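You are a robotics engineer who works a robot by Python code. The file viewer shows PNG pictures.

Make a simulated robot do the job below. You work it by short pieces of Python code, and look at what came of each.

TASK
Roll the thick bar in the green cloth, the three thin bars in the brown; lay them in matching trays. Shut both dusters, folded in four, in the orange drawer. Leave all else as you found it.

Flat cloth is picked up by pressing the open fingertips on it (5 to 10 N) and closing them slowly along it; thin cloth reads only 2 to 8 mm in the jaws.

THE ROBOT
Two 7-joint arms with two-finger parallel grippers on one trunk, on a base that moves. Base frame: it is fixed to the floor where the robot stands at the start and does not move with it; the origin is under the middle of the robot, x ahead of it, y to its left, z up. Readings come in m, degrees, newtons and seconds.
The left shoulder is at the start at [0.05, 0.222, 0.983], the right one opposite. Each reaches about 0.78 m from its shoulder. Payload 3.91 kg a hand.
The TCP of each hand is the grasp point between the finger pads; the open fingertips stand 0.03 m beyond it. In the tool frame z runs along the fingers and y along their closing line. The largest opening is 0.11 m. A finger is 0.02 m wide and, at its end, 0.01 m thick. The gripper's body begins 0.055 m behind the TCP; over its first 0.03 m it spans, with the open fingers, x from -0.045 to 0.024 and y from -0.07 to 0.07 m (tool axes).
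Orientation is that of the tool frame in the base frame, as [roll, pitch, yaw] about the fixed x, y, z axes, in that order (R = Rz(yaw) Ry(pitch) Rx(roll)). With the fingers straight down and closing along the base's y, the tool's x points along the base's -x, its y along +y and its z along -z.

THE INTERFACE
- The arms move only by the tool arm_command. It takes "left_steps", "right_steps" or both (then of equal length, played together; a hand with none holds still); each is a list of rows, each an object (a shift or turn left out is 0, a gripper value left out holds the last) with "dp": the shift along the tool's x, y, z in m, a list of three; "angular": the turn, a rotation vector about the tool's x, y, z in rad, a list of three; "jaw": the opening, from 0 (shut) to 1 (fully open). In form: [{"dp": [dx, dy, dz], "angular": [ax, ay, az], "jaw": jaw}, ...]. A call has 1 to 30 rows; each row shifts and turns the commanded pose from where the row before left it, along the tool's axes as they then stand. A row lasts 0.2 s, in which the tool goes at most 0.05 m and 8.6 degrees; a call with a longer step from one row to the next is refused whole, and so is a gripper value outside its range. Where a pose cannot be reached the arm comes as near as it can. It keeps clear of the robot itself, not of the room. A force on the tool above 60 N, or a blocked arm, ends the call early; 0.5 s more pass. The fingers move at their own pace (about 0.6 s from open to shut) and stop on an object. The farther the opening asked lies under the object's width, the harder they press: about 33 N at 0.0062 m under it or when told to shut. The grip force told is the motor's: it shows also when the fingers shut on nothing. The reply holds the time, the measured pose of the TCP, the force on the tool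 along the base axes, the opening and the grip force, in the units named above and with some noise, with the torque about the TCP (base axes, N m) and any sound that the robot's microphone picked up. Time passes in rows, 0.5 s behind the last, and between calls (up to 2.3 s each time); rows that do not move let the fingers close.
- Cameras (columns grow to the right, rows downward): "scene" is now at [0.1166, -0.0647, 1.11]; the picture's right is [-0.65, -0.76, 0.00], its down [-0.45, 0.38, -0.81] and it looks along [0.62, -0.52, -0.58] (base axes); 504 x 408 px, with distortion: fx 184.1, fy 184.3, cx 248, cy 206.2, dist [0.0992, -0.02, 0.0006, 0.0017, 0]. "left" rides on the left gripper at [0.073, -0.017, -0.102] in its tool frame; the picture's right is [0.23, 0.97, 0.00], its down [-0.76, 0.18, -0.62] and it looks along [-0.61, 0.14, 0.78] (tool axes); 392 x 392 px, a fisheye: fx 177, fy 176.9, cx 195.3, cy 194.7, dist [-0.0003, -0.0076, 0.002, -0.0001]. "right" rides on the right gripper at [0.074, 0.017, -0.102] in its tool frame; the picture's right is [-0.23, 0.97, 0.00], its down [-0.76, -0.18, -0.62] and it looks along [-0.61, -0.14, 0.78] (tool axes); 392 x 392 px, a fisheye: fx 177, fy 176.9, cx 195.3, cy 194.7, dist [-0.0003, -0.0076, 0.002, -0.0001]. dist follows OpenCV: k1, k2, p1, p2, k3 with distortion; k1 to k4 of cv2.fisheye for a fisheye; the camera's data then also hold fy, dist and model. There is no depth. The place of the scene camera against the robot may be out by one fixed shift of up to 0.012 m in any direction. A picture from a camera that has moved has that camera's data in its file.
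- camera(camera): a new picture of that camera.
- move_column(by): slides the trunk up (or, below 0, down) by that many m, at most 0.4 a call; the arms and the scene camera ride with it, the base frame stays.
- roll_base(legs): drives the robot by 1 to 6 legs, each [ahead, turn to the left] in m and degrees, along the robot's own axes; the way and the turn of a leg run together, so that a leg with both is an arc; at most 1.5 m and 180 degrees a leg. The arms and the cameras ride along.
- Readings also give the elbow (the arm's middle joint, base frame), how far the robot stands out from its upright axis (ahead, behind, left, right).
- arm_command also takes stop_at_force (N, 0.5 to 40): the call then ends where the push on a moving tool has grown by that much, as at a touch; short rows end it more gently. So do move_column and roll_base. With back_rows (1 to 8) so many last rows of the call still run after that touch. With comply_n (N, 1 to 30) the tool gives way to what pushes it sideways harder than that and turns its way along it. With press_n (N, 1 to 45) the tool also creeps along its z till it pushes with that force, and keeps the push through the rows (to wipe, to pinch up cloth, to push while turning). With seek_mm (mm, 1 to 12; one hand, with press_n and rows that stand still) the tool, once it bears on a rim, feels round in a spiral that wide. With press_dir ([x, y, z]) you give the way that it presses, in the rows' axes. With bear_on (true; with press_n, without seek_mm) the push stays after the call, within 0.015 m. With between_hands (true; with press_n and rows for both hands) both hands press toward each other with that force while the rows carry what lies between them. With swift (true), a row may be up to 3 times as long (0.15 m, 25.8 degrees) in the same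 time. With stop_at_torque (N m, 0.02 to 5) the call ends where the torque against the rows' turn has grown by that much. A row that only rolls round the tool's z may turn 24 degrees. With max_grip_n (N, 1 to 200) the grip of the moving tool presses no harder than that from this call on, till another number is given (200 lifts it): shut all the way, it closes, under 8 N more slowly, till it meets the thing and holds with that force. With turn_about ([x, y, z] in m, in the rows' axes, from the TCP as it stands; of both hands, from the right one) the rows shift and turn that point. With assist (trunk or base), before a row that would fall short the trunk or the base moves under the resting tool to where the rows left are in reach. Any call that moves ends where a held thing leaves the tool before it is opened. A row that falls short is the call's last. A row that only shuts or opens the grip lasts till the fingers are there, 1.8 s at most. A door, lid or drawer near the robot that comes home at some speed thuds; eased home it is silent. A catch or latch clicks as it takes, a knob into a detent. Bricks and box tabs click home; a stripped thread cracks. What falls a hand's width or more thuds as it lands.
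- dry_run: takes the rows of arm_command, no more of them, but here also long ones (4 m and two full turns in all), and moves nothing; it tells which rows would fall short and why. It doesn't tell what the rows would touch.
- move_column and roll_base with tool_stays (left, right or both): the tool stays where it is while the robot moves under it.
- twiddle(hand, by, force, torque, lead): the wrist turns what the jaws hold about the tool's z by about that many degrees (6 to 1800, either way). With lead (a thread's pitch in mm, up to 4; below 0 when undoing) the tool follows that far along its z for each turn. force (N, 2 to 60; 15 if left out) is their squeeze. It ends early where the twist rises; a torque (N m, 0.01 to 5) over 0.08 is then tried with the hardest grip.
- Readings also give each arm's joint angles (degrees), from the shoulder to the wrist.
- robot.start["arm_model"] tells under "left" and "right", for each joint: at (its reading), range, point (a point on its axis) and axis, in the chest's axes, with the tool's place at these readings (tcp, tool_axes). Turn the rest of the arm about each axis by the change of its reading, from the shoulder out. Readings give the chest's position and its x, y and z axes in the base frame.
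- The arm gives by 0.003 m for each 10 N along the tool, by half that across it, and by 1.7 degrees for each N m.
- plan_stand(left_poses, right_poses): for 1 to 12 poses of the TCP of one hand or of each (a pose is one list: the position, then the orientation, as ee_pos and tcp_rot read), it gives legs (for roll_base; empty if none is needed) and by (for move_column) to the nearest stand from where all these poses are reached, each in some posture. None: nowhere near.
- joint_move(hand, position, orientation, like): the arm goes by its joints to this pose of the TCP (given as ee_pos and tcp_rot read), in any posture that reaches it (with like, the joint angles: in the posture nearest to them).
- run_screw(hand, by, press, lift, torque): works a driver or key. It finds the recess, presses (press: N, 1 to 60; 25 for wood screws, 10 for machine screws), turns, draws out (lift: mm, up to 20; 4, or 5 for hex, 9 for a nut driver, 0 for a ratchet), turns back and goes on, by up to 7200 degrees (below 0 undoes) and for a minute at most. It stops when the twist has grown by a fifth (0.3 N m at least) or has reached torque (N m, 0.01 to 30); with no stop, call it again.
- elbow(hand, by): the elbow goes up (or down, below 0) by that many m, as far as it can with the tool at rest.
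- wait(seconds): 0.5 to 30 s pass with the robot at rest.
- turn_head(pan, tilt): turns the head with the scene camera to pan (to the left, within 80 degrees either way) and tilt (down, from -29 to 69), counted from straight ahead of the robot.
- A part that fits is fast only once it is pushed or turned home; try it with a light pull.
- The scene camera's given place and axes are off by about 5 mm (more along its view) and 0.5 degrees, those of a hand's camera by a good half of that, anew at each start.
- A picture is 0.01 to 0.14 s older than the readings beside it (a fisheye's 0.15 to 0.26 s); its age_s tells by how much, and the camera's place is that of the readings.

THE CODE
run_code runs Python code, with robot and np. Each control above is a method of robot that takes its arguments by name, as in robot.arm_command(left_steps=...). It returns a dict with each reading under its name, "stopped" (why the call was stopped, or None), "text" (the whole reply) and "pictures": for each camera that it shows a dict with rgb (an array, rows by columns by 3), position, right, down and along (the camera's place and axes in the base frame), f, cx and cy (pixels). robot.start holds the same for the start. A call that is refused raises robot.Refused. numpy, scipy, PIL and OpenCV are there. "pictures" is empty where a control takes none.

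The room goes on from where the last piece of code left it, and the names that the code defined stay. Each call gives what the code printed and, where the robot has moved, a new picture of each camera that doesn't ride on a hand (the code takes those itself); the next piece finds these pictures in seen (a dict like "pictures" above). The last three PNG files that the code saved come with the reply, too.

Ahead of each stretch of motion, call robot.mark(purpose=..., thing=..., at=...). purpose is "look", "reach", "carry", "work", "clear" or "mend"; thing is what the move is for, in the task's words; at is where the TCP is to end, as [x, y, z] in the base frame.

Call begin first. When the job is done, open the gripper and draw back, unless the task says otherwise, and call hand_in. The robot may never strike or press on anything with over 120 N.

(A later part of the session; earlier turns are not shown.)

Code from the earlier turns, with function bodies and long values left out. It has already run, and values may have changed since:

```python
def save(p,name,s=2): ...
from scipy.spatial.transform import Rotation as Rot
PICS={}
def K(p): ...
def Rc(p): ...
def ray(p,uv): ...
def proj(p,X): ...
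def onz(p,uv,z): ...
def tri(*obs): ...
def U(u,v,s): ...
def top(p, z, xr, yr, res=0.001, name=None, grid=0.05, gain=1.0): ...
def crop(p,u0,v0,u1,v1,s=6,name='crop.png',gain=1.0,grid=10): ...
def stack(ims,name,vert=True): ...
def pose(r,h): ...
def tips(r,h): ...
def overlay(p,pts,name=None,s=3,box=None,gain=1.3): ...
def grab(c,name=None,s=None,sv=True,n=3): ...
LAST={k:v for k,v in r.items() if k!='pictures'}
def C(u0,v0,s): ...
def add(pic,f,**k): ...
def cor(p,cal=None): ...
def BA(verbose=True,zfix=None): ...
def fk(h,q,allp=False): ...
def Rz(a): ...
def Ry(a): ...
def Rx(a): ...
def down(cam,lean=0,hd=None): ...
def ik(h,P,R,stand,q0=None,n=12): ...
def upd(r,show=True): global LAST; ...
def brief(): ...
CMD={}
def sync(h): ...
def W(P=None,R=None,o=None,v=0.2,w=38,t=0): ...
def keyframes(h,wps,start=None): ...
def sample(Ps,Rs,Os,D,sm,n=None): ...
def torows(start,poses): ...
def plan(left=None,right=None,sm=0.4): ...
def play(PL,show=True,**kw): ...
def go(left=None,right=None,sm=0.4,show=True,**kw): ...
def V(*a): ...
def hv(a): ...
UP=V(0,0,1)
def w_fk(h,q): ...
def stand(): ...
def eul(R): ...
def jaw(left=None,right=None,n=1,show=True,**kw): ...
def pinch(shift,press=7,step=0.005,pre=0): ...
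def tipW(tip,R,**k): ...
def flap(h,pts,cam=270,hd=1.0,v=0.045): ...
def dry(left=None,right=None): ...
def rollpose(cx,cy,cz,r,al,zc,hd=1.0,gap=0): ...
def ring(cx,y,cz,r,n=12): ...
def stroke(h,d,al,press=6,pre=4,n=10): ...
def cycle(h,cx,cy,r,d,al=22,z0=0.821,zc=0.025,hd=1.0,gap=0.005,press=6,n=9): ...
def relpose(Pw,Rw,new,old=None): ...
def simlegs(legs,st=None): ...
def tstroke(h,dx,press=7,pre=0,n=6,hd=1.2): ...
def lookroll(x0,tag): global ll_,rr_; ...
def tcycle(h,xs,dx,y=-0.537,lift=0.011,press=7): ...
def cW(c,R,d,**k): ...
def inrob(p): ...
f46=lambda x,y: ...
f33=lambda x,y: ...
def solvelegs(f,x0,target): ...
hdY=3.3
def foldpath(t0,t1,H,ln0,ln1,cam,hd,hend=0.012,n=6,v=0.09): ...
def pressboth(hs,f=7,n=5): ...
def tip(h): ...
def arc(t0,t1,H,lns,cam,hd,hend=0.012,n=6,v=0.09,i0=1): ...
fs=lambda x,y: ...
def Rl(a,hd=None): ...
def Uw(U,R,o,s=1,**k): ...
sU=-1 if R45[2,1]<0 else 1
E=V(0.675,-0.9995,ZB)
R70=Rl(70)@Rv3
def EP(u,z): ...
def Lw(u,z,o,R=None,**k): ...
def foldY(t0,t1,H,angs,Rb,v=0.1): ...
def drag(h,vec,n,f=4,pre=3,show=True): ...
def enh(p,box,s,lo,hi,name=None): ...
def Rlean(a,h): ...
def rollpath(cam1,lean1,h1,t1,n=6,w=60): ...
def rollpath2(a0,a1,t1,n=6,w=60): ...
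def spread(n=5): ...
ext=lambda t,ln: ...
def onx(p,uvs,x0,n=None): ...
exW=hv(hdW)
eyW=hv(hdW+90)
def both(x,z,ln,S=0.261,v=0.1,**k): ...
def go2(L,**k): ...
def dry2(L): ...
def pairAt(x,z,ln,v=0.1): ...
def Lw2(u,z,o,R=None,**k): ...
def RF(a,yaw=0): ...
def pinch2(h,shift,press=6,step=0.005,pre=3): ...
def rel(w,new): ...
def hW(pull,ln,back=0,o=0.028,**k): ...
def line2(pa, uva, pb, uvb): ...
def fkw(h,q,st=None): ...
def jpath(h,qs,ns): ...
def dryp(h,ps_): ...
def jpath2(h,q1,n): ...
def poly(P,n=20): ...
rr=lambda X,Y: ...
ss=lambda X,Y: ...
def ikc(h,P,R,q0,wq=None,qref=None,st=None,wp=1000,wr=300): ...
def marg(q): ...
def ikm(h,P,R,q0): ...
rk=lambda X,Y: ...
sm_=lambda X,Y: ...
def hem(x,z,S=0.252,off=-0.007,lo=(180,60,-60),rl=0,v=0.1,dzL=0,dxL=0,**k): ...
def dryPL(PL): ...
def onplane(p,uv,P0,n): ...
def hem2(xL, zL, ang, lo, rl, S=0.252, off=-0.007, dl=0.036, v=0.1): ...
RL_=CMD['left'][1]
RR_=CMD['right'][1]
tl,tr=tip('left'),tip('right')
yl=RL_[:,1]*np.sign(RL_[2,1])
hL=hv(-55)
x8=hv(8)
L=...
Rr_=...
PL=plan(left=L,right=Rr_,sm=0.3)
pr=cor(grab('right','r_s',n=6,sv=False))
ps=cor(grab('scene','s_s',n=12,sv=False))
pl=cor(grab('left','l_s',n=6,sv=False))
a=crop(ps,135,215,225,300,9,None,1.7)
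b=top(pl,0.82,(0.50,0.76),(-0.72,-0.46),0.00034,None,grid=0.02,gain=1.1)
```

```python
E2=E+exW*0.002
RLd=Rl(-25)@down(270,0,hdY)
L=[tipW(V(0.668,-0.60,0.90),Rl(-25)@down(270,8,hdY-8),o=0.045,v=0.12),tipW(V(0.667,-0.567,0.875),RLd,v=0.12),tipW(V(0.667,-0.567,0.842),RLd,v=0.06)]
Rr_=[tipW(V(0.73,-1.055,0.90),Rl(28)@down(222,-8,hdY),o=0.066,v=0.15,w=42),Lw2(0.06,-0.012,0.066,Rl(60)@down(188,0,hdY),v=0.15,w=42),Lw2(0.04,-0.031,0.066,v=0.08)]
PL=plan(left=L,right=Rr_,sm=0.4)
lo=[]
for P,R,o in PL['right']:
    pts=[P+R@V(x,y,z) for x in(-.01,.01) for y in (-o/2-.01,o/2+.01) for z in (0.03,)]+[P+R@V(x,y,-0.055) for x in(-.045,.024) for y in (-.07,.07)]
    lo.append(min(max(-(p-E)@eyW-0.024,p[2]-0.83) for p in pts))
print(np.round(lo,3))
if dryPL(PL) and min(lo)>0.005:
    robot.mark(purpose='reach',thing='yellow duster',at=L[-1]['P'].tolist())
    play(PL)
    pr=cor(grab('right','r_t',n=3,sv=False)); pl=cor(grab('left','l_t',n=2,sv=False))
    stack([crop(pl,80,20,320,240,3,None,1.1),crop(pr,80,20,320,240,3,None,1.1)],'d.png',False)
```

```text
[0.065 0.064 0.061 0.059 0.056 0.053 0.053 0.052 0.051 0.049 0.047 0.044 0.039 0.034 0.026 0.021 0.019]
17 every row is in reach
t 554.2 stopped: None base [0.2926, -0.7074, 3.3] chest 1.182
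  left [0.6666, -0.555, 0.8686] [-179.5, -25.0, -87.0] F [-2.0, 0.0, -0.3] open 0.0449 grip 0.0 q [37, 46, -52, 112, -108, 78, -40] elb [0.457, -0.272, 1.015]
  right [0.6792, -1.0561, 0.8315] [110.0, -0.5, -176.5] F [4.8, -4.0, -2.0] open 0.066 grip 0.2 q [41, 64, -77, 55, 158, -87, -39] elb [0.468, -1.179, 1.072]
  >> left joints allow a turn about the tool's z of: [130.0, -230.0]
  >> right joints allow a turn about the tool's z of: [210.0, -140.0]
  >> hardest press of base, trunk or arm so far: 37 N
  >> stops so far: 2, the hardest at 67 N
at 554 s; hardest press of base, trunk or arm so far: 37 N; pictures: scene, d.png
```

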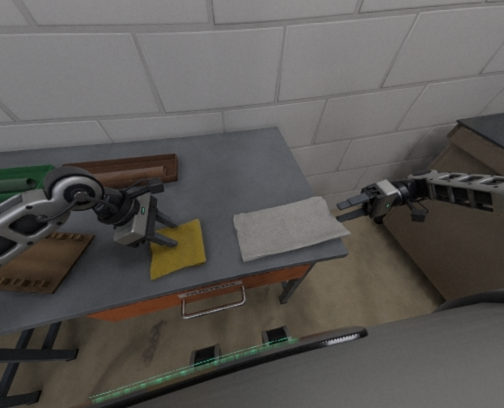

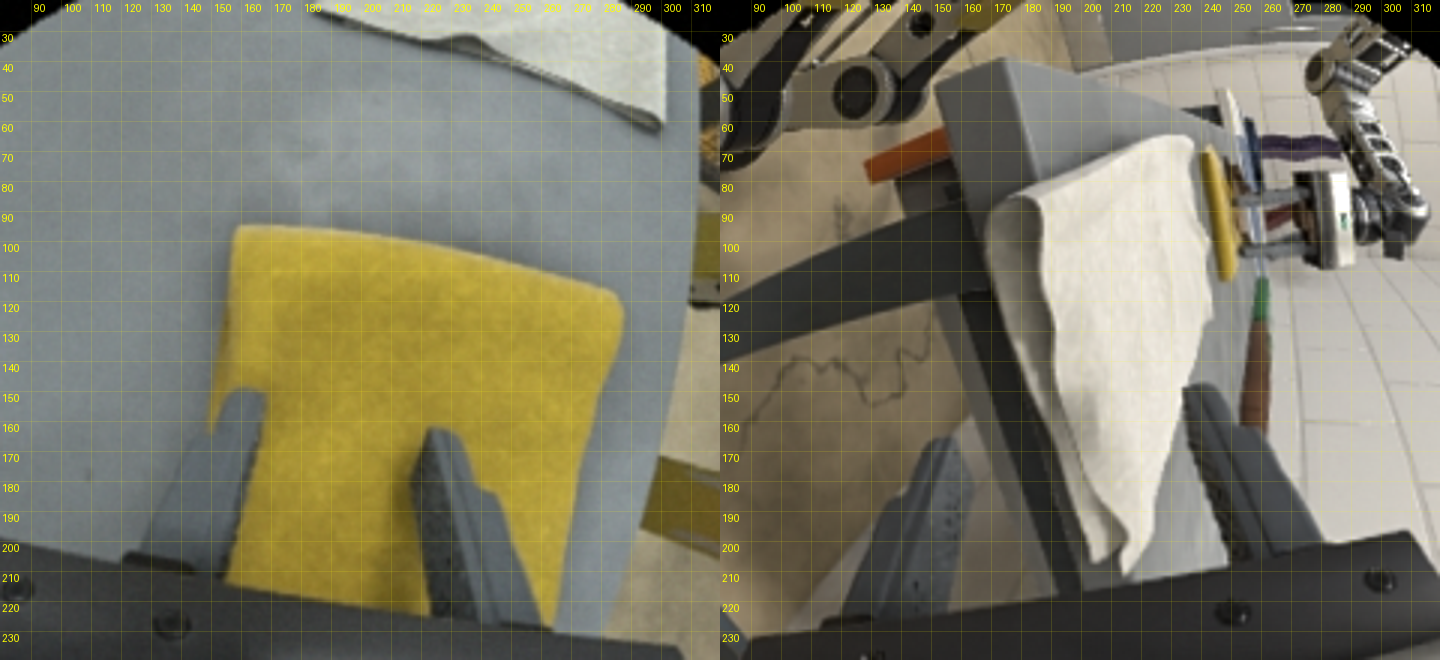

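```python
robot.mark(purpose='work',thing='yellow duster',at=(CMD['left'][0]-exW*0.08).tolist())
drag('left',-exW*0.080,9,f=3.5,pre=4)
pl=cor(grab('left','l_u',n=3,sv=False)); ps=cor(grab('scene','s_u',n=4,sv=False))
a=crop(ps,125,225,225,325,7,None,1.7); b=top(pl,0.825,(0.46,0.70),(-0.70,-0.46),0.00034,None,grid=0.02,gain=1.1)
stack([a,b],'c.png',False)
```

```text
t 557.2 stopped: None base [0.2926, -0.7074, 3.3] chest 1.182
  left [0.5866, -0.559, 0.8547] [-179.7, -25.2, -86.8] F [1.4, 1.8, 3.7] open 0.0449 grip 0.1 q [26, 54, -53, 127, -115, 72, -32] elb [0.41, -0.246, 1.021]
  right [0.679, -1.0559, 0.8314] [110.0, -0.4, -176.4] F [4.6, -4.3, -2.3] open 0.066 grip 0.1 q [41, 64, -77, 55, 158, -87, -39] elb [0.468, -1.179, 1.072]
  >> left joints allow a turn about the tool's z of: [140.0, -240.0]
  >> hardest press of base, trunk or arm so far: 37 N
  >> stops so far: 2, the hardest at 67 N
at 557 s; hardest press of base, trunk or arm so far: 37 N; pictures: scene, c.png
```

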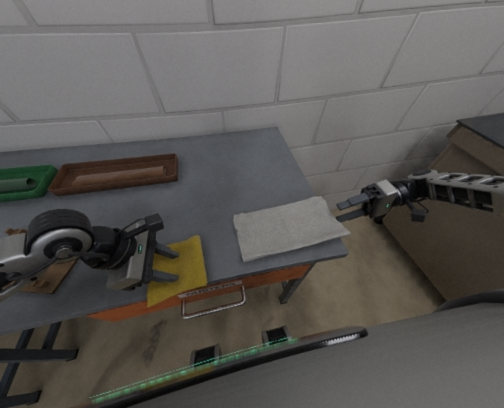

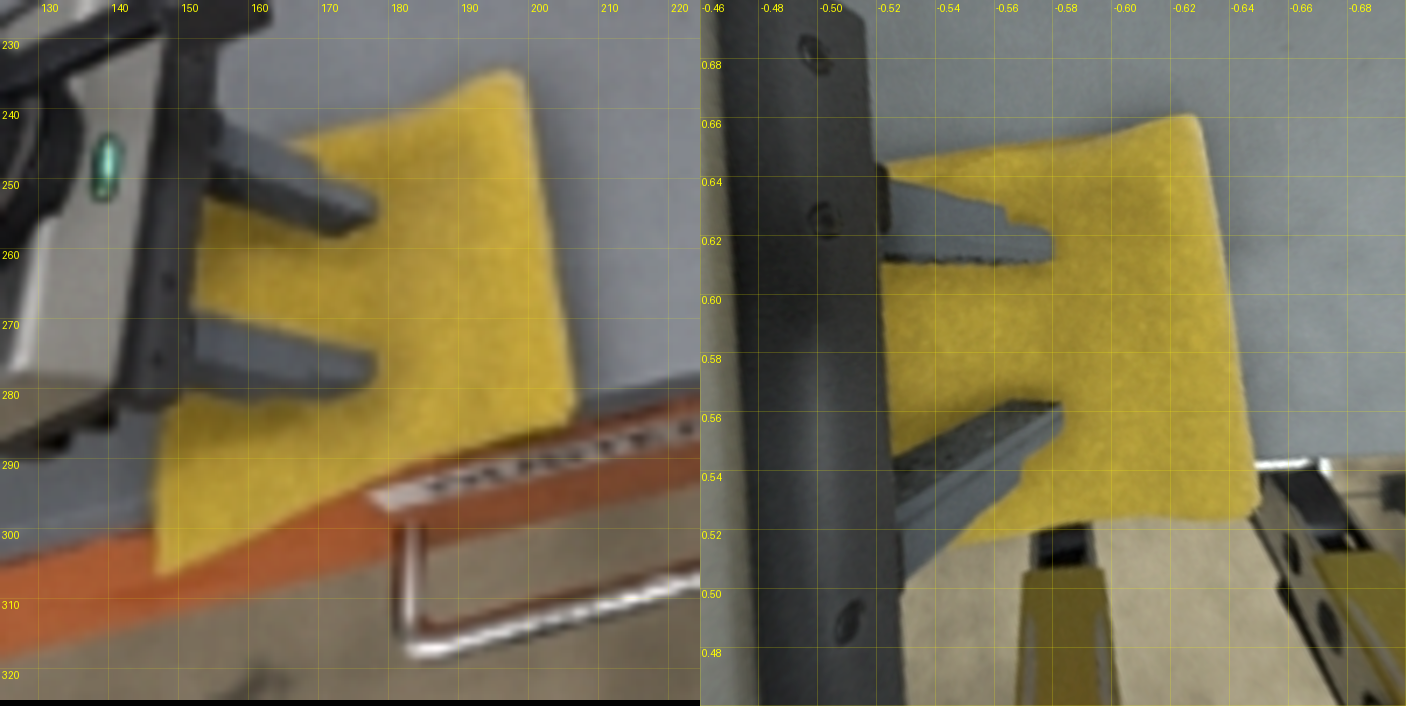

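```python
drag('left',-exW*0.018,3,f=3.5,pre=0)
pl=cor(grab('left','l_u',n=3,sv=False)); ps=cor(grab('scene','s_u',n=4,sv=False))
a=crop(ps,125,225,225,325,7,None,1.7); b=top(pl,0.825,(0.46,0.70),(-0.70,-0.46),0.00034,None,grid=0.02,gain=1.1)
stack([a,b],'c.png',False)
```

```text
t 558.2 stopped: None base [0.2926, -0.7074, 3.3] chest 1.182
  left [0.569, -0.5596, 0.8547] [-179.7, -25.1, -86.8] F [1.5, 0.7, 4.5] open 0.0449 grip 0.0 q [24, 56, -54, 130, -116, 71, -30] elb [0.4, -0.241, 1.024]
  right [0.6791, -1.0561, 0.8315] [110.1, -0.4, -176.4] F [4.6, -3.4, -2.0] open 0.066 grip 0.1 q [41, 64, -77, 55, 158, -87, -39] elb [0.468, -1.179, 1.072]
  >> left joints allow a turn about the tool's z of: [150.0, -240.0]
  >> hardest press of base, trunk or arm so far: 37 N
  >> stops so far: 2, the hardest at 67 N
at 558 s; hardest press of base, trunk or arm so far: 37 N; pictures: scene, c.png
```

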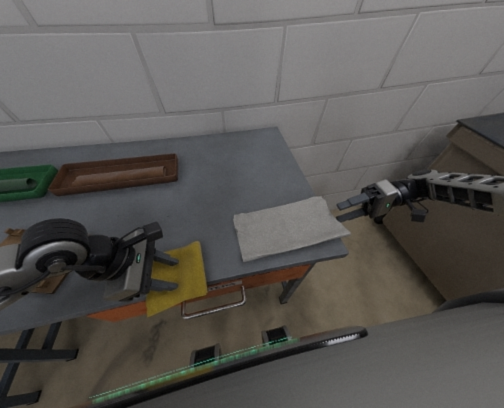

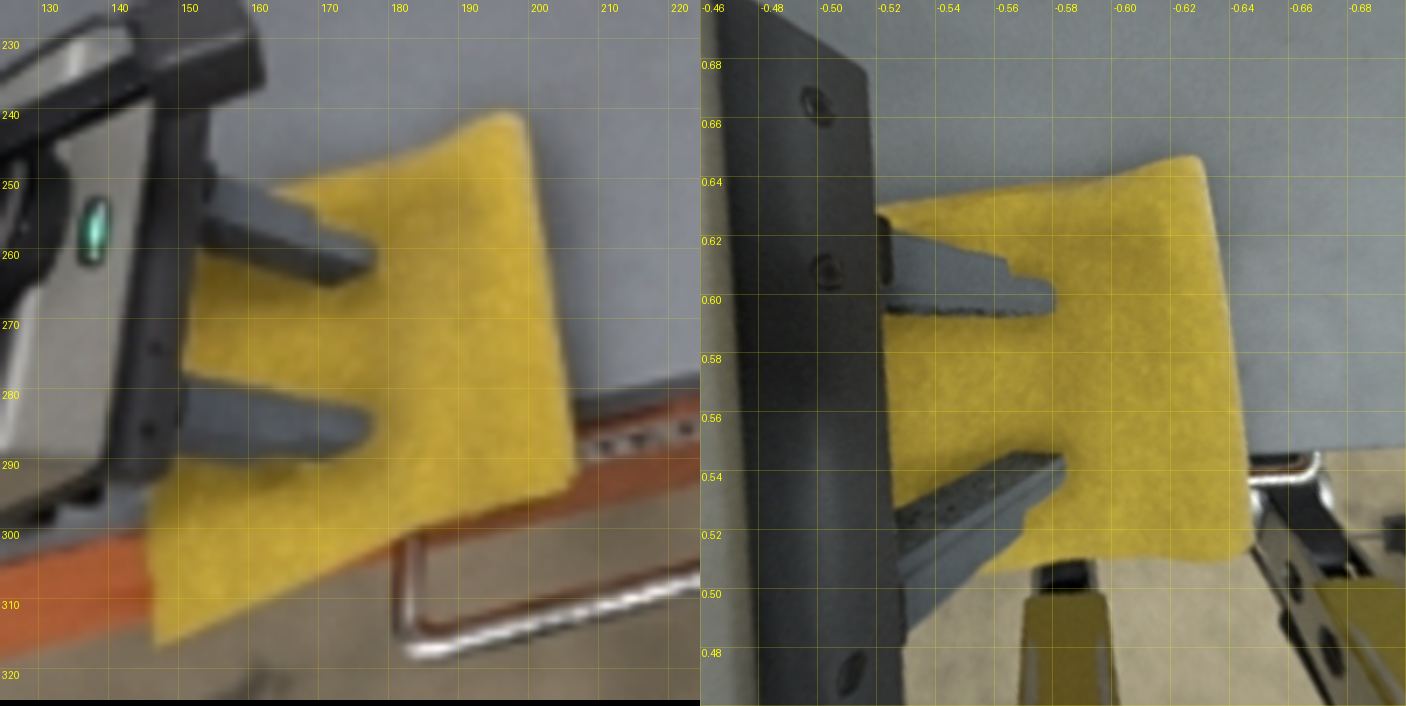

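```python
CMD['left'][2]=0.045
tl=tip('left')
L=[tipW(tl+V(0,0.004,0.035),RLd,v=0.08),tipW(V(0.59,-0.50,0.93),RLd,v=0.15),tipW(V(0.61,-0.42,0.96),RLd,v=0.15),tipW(V(0.62,-0.37,0.96),RLd,v=0.12)]
Rr_=[Lw2(0.02,-0.036,0.066,v=0.06),Lw2(0.0045,-0.027,0.060,v=0.05),Lw2(0.004,-0.008,0.040,v=0.05),Lw2(0.0035,0.003,0.028,v=0.04)]
PL=plan(left=L,right=Rr_,sm=0.3)
if dryPL(PL):
    robot.mark(purpose='reach',thing='white duster',at=Rr_[-1]['P'].tolist())
    play(PL)
    pr=cor(grab('right','r_v',n=3,sv=False)); crop(pr,120,60,280,230,6,'c.png',1.1)
```

```text
13 every row is in reach
t 561.5 stopped: None base [0.2926, -0.7074, 3.3] chest 1.1827
  left [0.6191, -0.3576, 0.9857] [-179.9, -25.1, -86.8] F [-0.9, 0.4, 0.2] open 0.0449 grip 0.2 q [31, 87, -34, 114, -71, 78, -67] elb [0.341, -0.186, 1.168]
  right [0.6769, -1.026, 0.8476] [109.6, -0.4, -176.4] F [5.8, -3.4, -3.3] open 0.0278 grip 0.1 q [30, 65, -59, 66, 150, -83, -31] elb [0.445, -1.186, 1.066]
  >> left joints allow a turn about the tool's z of: [100.0, -240.0]
  >> right joints allow a turn about the tool's z of: [210.0, -150.0]
  >> hardest press of base, trunk or arm so far: 37 N
  >> stops so far: 2, the hardest at 67 N
at 561 s; hardest press of base, trunk or arm so far: 37 N; pictures: scene, c.png
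```

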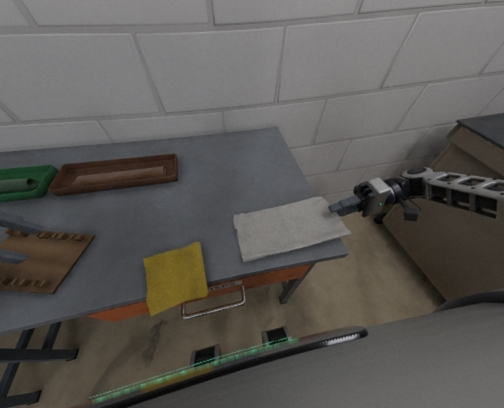

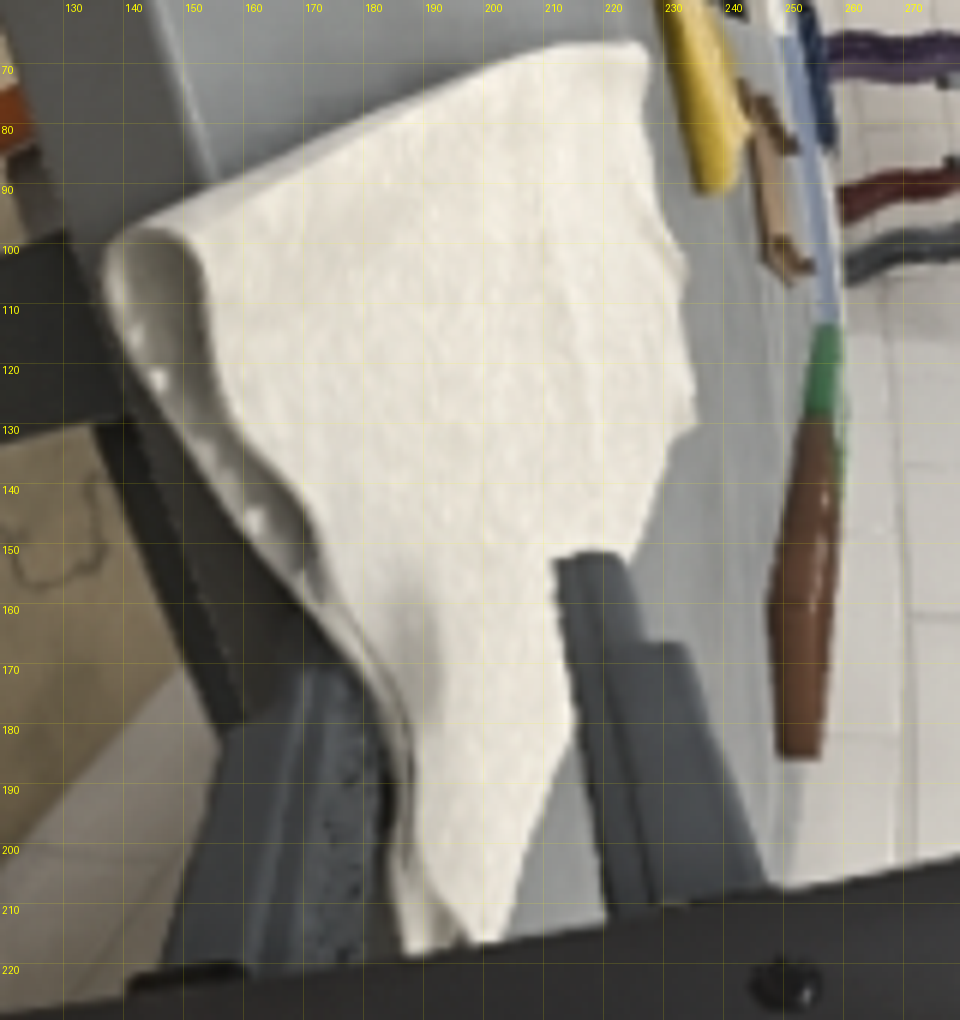

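```python
jaw(right=0,show=False); print(LAST['right_opening'],LAST['right_gripper_force'])
ax=V(-0.115,0.993,0); M=V(0.660,-0.8745,0)
def fw(s,z,ln,yaw,v=0.1): return tipW(M+ax*s+UP*z,Rl(ln,yaw)@down(180,0,yaw),v=v,w=36)
Rr_=[fw(-0.105,0.875,50,4.5),fw(-0.04,0.915,18,6),fw(0.04,0.907,-15,8),fw(0.095,0.874,-35,9.5),fw(0.121,0.843,-42,9.9,0.06)]
PL=plan(right=Rr_,sm=0.5)
if dryPL(PL) and LAST['right_opening']>0.003:
    robot.mark(purpose='work',thing='white duster',at=Rr_[-1]['P'].tolist())
    play(PL)
    pr=cor(grab('right','r_w',n=3,sv=False)); ps=cor(grab('scene','s_w',n=4,sv=False))
    stack([crop(pr,80,20,320,240,4,None,1.1),top(ps,0.83,(0.50,0.80),(-0.95,-0.62),0.0004,None,gain=1.6)],'c.png',False)
```

```text
0.0026 33.3
23 every row is in reach
at 562 s; hardest press of base, trunk or arm so far: 37 N; pictures: scene
```

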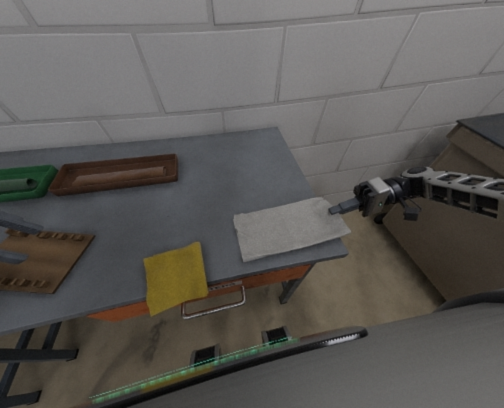

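```python
pr=cor(grab('right','r_w',n=4,sv=False)); crop(pr,140,90,260,225,8,'c.png',1.05)
```

```text
at 562 s; hardest press of base, trunk or arm so far: 37 N; pictures: c.png
```

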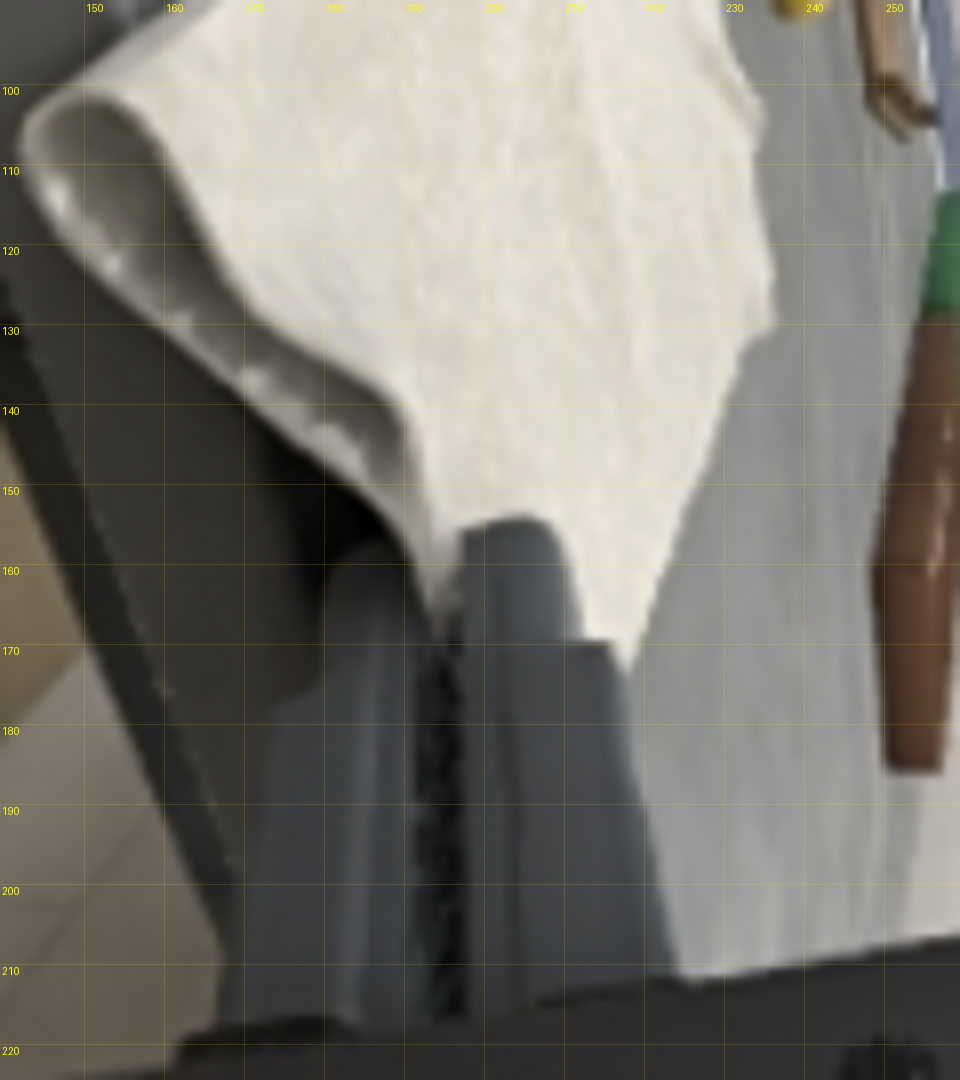

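```python
robot.mark(purpose='work',thing='white duster',at=Rr_[-1]['P'].tolist())
play(PL)
pr=cor(grab('right','r_w',n=3,sv=False)); ps=cor(grab('scene','s_w',n=4,sv=False)); pl=cor(grab('left','l_w',n=3,sv=False))
stack([crop(pr,80,20,320,240,4,None,1.1),top(ps,0.83,(0.50,0.80),(-0.95,-0.62),0.0004,None,gain=1.6)],'c.png',False)
save(pl,'d.png',2)
```

```text
t 567.3 stopped: None base [0.2926, -0.7074, 3.3] chest 1.1834
  left [0.6193, -0.3578, 0.9858] [-179.9, -25.0, -86.8] F [0.0, -0.1, -1.2] open 0.0449 grip 0.1 q [31, 87, -34, 114, -71, 78, -67] elb [0.341, -0.186, 1.168]
  right [0.6404, -0.7338, 0.8663] [-138.0, -0.3, -170.0] F [1.2, 2.5, 0.2] open 0.0026 grip 33.1 q [84, -6, -118, 87, 84, -105, 89] elb [0.641, -0.863, 1.142]
  >> right joints allow a turn about the tool's z of: [80.0, -260.0]
  >> hardest press of base, trunk or arm so far: 37 N
  >> stops so far: 2, the hardest at 67 N
at 567 s; hardest press of base, trunk or arm so far: 37 N; pictures: scene, c.png, d.png
```

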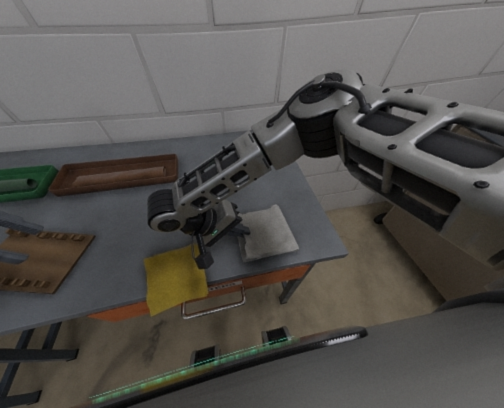

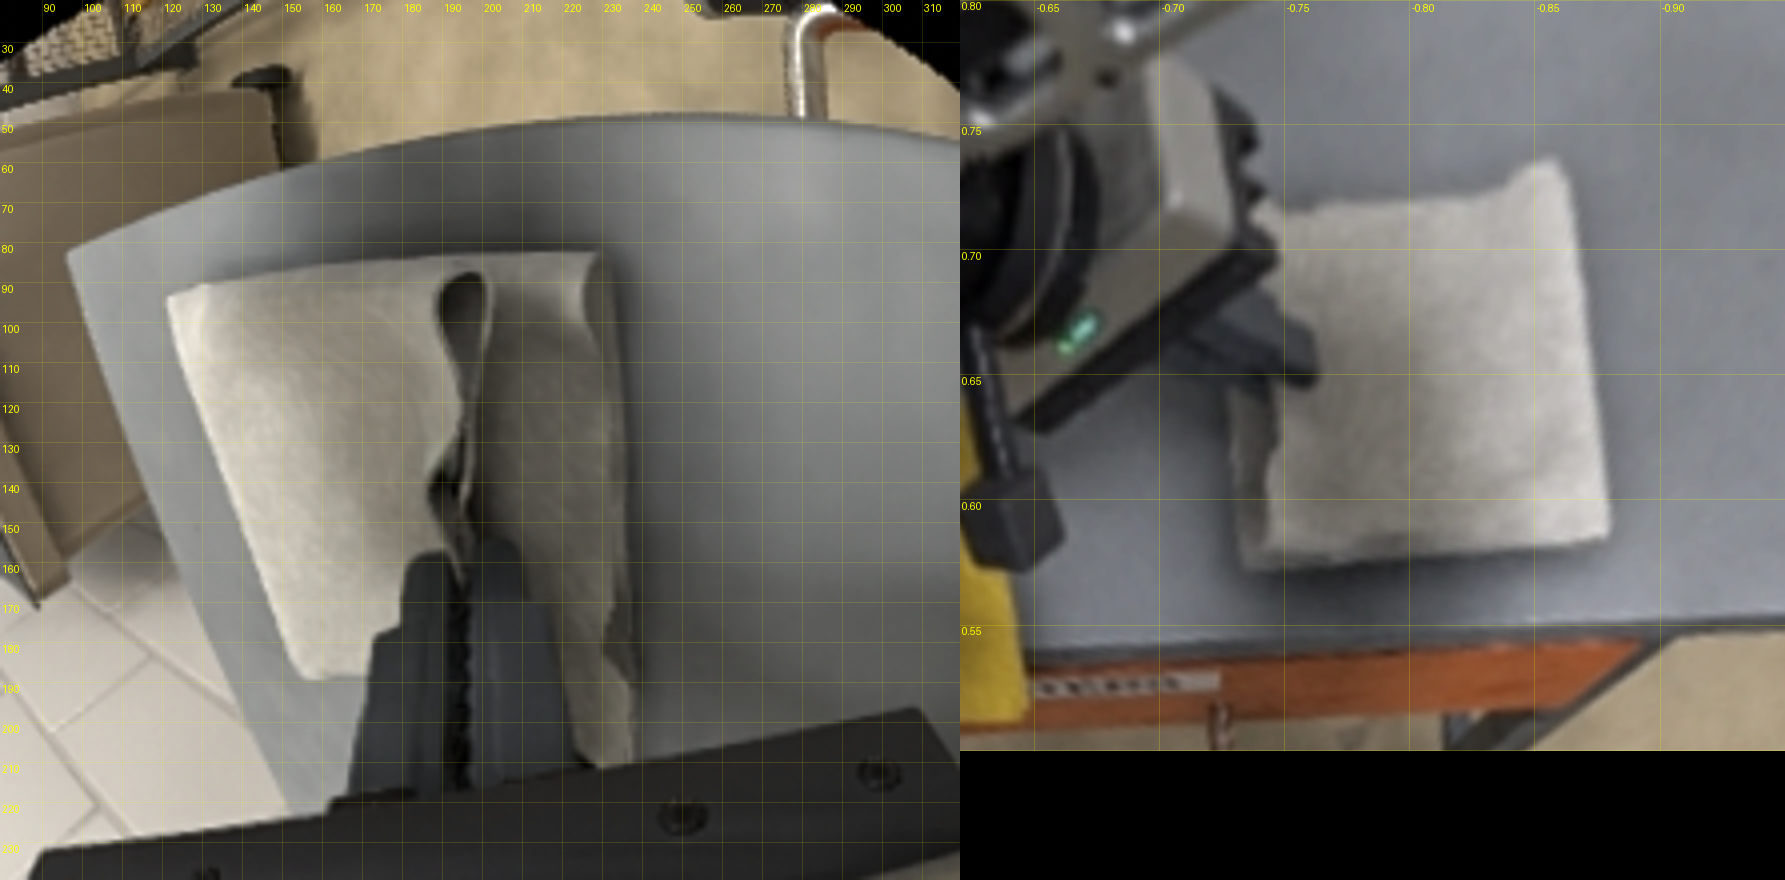

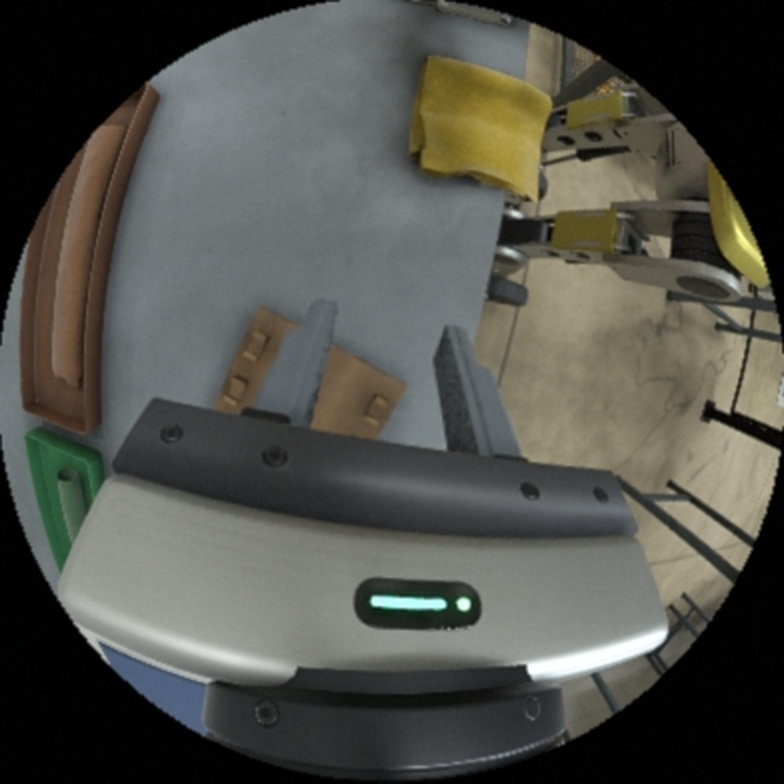

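```python
print(onz(pr,[(195,87),(197,110)],0.840),onz(pr,[(228,83),(233,120),(236,180)],0.826))
print(tri((pr,(195,87)),(ps,proj(ps,[V(0.577,-0.745,0.83)])[0])))
a=crop(pl,190,15,290,115,8,None,1.2); b=crop(ps,230,195,310,275,10,None,1.7); stack([a,b],'c.png',False)
```

```text
[[ 0.5759 -0.7497  0.84  ]
 [ 0.5937 -0.7502  0.84  ]] [[ 0.5741 -0.7319  0.826 ]
 [ 0.602  -0.7282  0.826 ]
 [ 0.6583 -0.7233  0.826 ]]
(array([ 0.573 , -0.7444,  0.845 ]), [array([ 0.7, -2.3]), array([-0. , -0.7])])
at 567 s; hardest press of base, trunk or arm so far: 37 N; pictures: c.png
```

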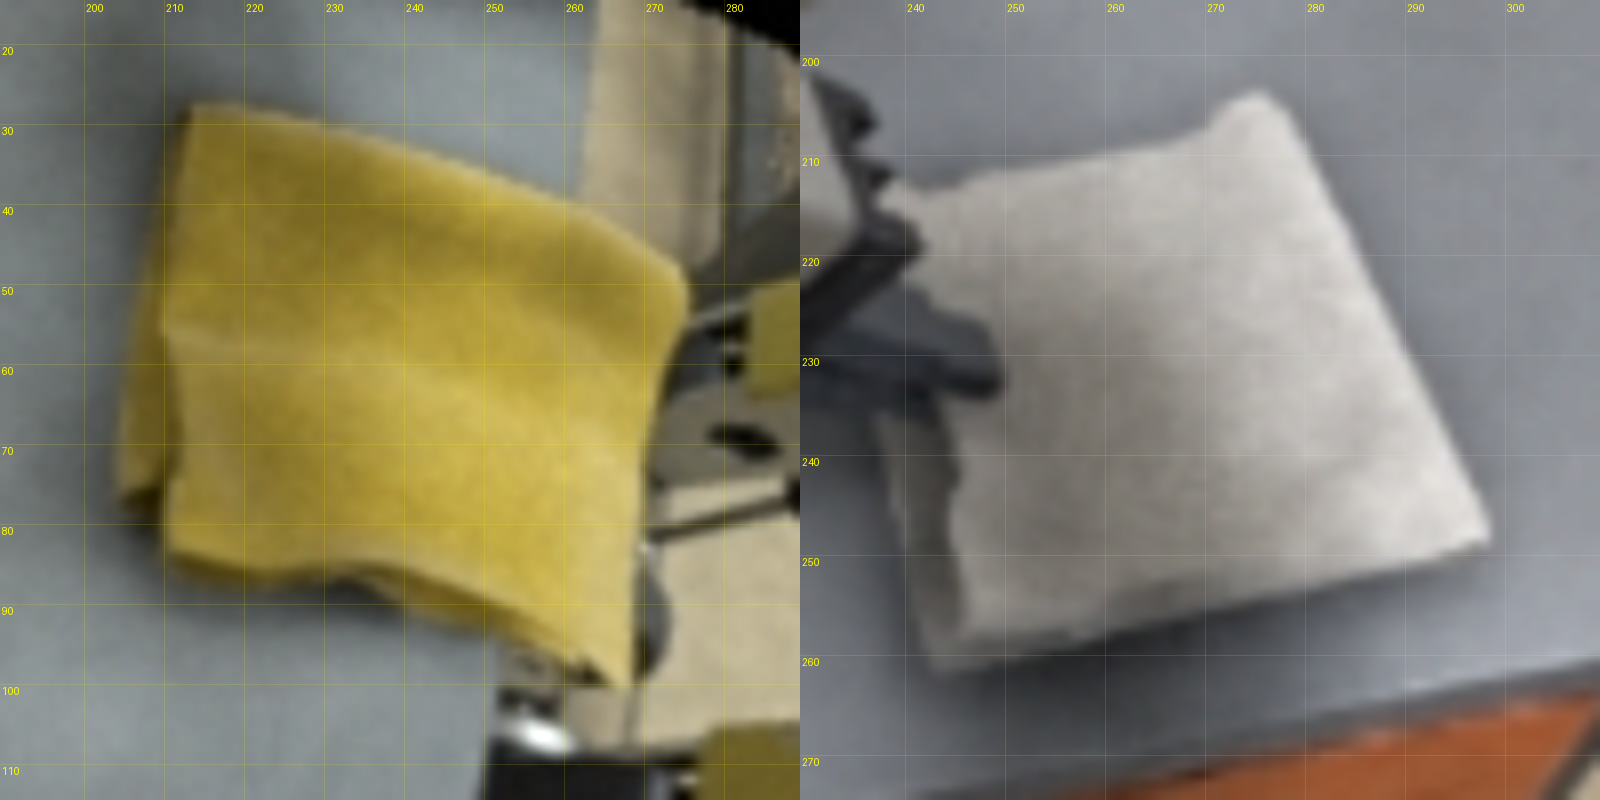

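```python
Rf=CMD['right'][1]; t0=tip('right')+ax*0.009
robot.mark(purpose='work',thing='white duster',at=(t0-Rf[:,2]*0.03).tolist())
go(right=[tipW(t0,Rf,v=0.04)],show=False)
yu=Rf[:,1]*np.sign(Rf[2,1])
t1=t0+yu*0.0155
Rv=down(180,0,hdY+2)
Rr_=[tipW(t1,Rf,o=0.034,t=0.6),tipW(t1+ax*0.035+UP*0.010,Rf,v=0.06),tipW(t1+ax*0.035+UP*0.05+V(0.008,0,0),Rl(-28)@down(180,0,8),v=0.1,o=0.045),tipW(V(0.678,-0.785,0.885),Rl(-4)@Rv,o=0.06,v=0.12),tipW(V(0.682,-0.793,0.829),Rv,v=0.07)]
PL=plan(right=Rr_,sm=0.3)
if dryPL(PL):
    robot.mark(purpose='reach',thing='white duster',at=Rr_[-1]['P'].tolist())
    play(PL)
    pr=cor(grab('right','r_x',n=3,sv=False))
    stack([crop(pr,80,0,320,240,4,None,1.1),top(pr,0.83,(0.52,0.76),(-0.92,-0.68),0.0003,None,grid=0.02,gain=1.1)],'c.png',False)
```

```text
18 every row is in reach
t 572.7 stopped: None base [0.2926, -0.7074, 3.3] chest 1.1828
  left [0.6192, -0.3578, 0.9859] [-179.9, -25.0, -86.8] F [1.2, 0.0, -1.6] open 0.0449 grip 0.0 q [31, 87, -34, 114, -71, 78, -67] elb [0.341, -0.186, 1.168]
  right [0.6794, -0.7924, 0.8599] [-179.8, -0.4, -174.4] F [2.6, -0.7, -1.7] open 0.0598 grip 0.0 q [83, 32, -108, 107, 78, -72, 75] elb [0.619, -1.057, 1.147]
  >> right joints allow a turn about the tool's z of: [100.0, -250.0]
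  >> hardest press of base, trunk or arm so far: 37 N
  >> stops so far: 2, the hardest at 67 N
at 573 s; hardest press of base, trunk or arm so far: 37 N; pictures: scene, c.png
```

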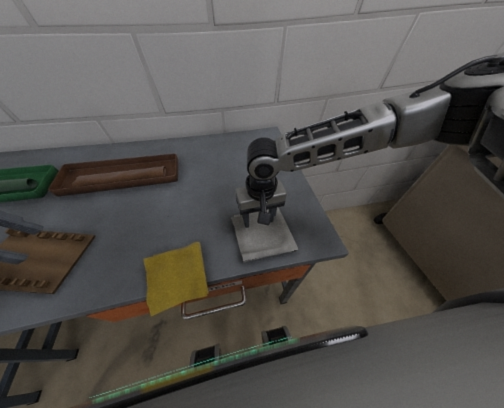

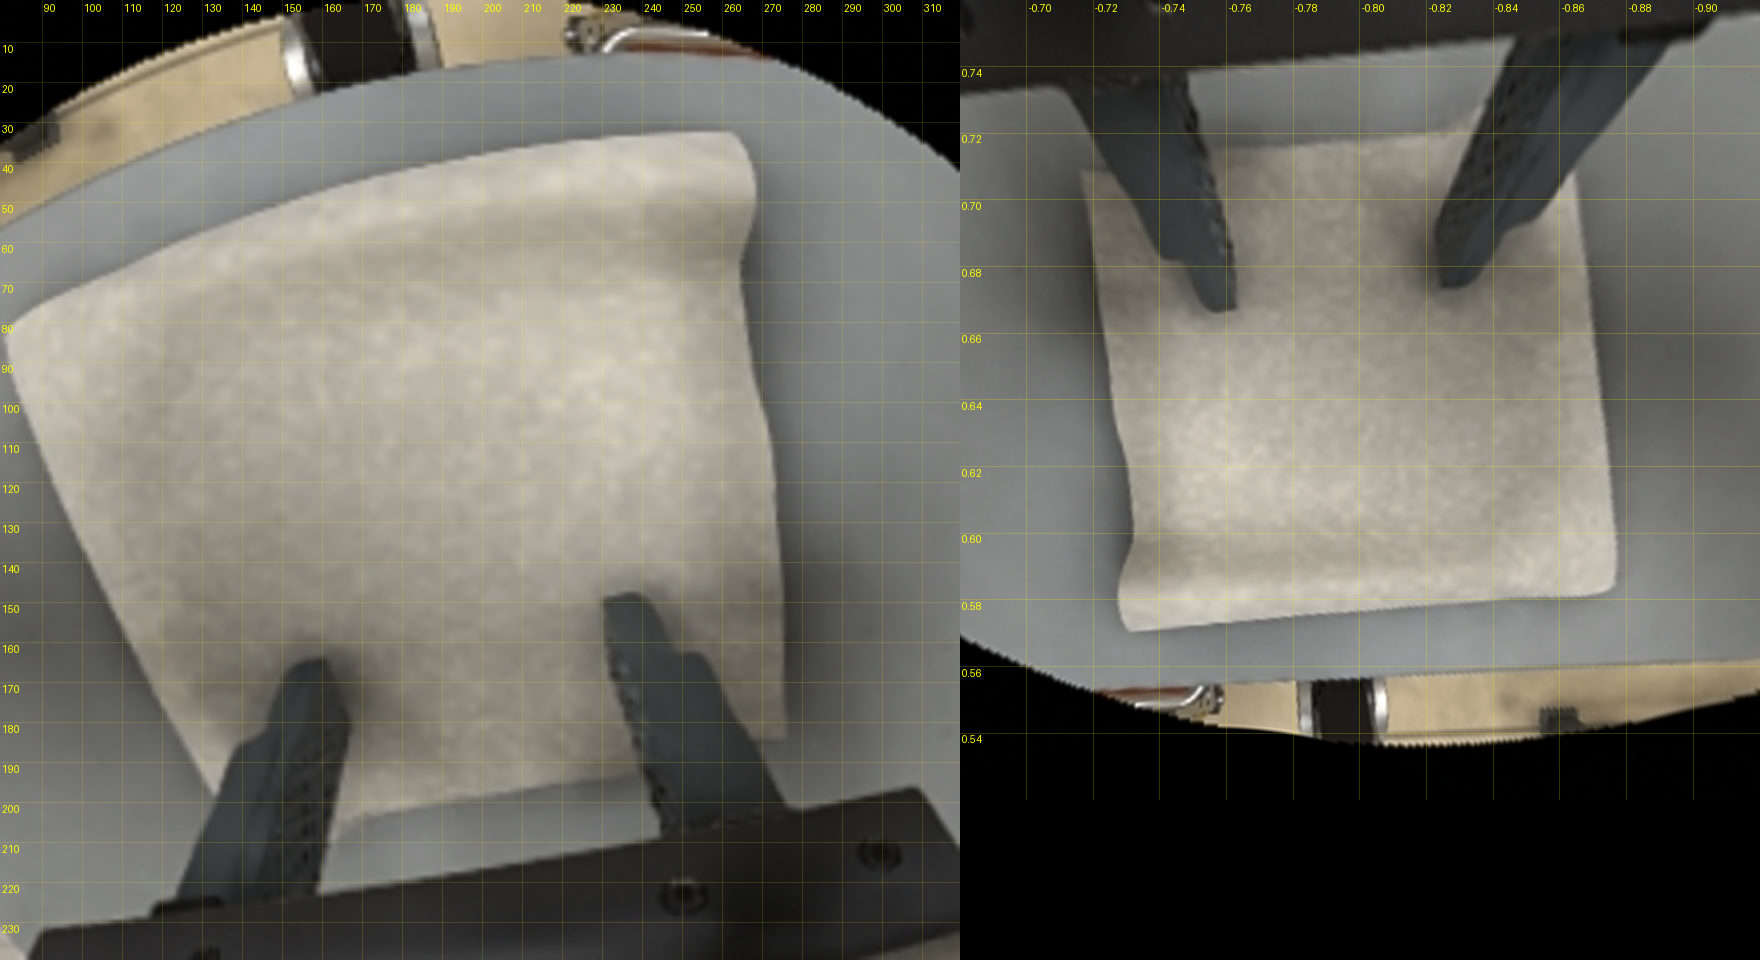

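```python
robot.mark(purpose='work',thing='white duster',at=(CMD['right'][0]-exW*0.062).tolist())
drag('right',-exW*0.062,7,f=3.5,pre=5)
pr=cor(grab('right','r_x',n=3,sv=False))
stack([crop(pr,80,0,320,240,4,None,1.1),top(pr,0.825,(0.47,0.71),(-0.92,-0.68),0.0003,None,grid=0.02,gain=1.1)],'c.png',False)
```

```text
t 575.6 stopped: None base [0.2926, -0.7074, 3.3] chest 1.1829
  left [0.6192, -0.3578, 0.9859] [-179.9, -25.0, -86.8] F [0.7, -0.7, -0.8] open 0.0449 grip 0.1 q [31, 87, -34, 114, -71, 78, -67] elb [0.341, -0.186, 1.168]
  right [0.6187, -0.7944, 0.8536] [-179.9, -0.1, -174.4] F [4.7, -0.4, 2.5] open 0.0598 grip 0.1 q [81, 35, -110, 120, 71, -73, 87] elb [0.611, -1.067, 1.136]
  >> right joints allow a turn about the tool's z of: [90.0, -260.0]
  >> hardest press of base, trunk or arm so far: 37 N
  >> stops so far: 2, the hardest at 67 N
at 576 s; hardest press of base, trunk or arm so far: 37 N; pictures: scene, c.png
```

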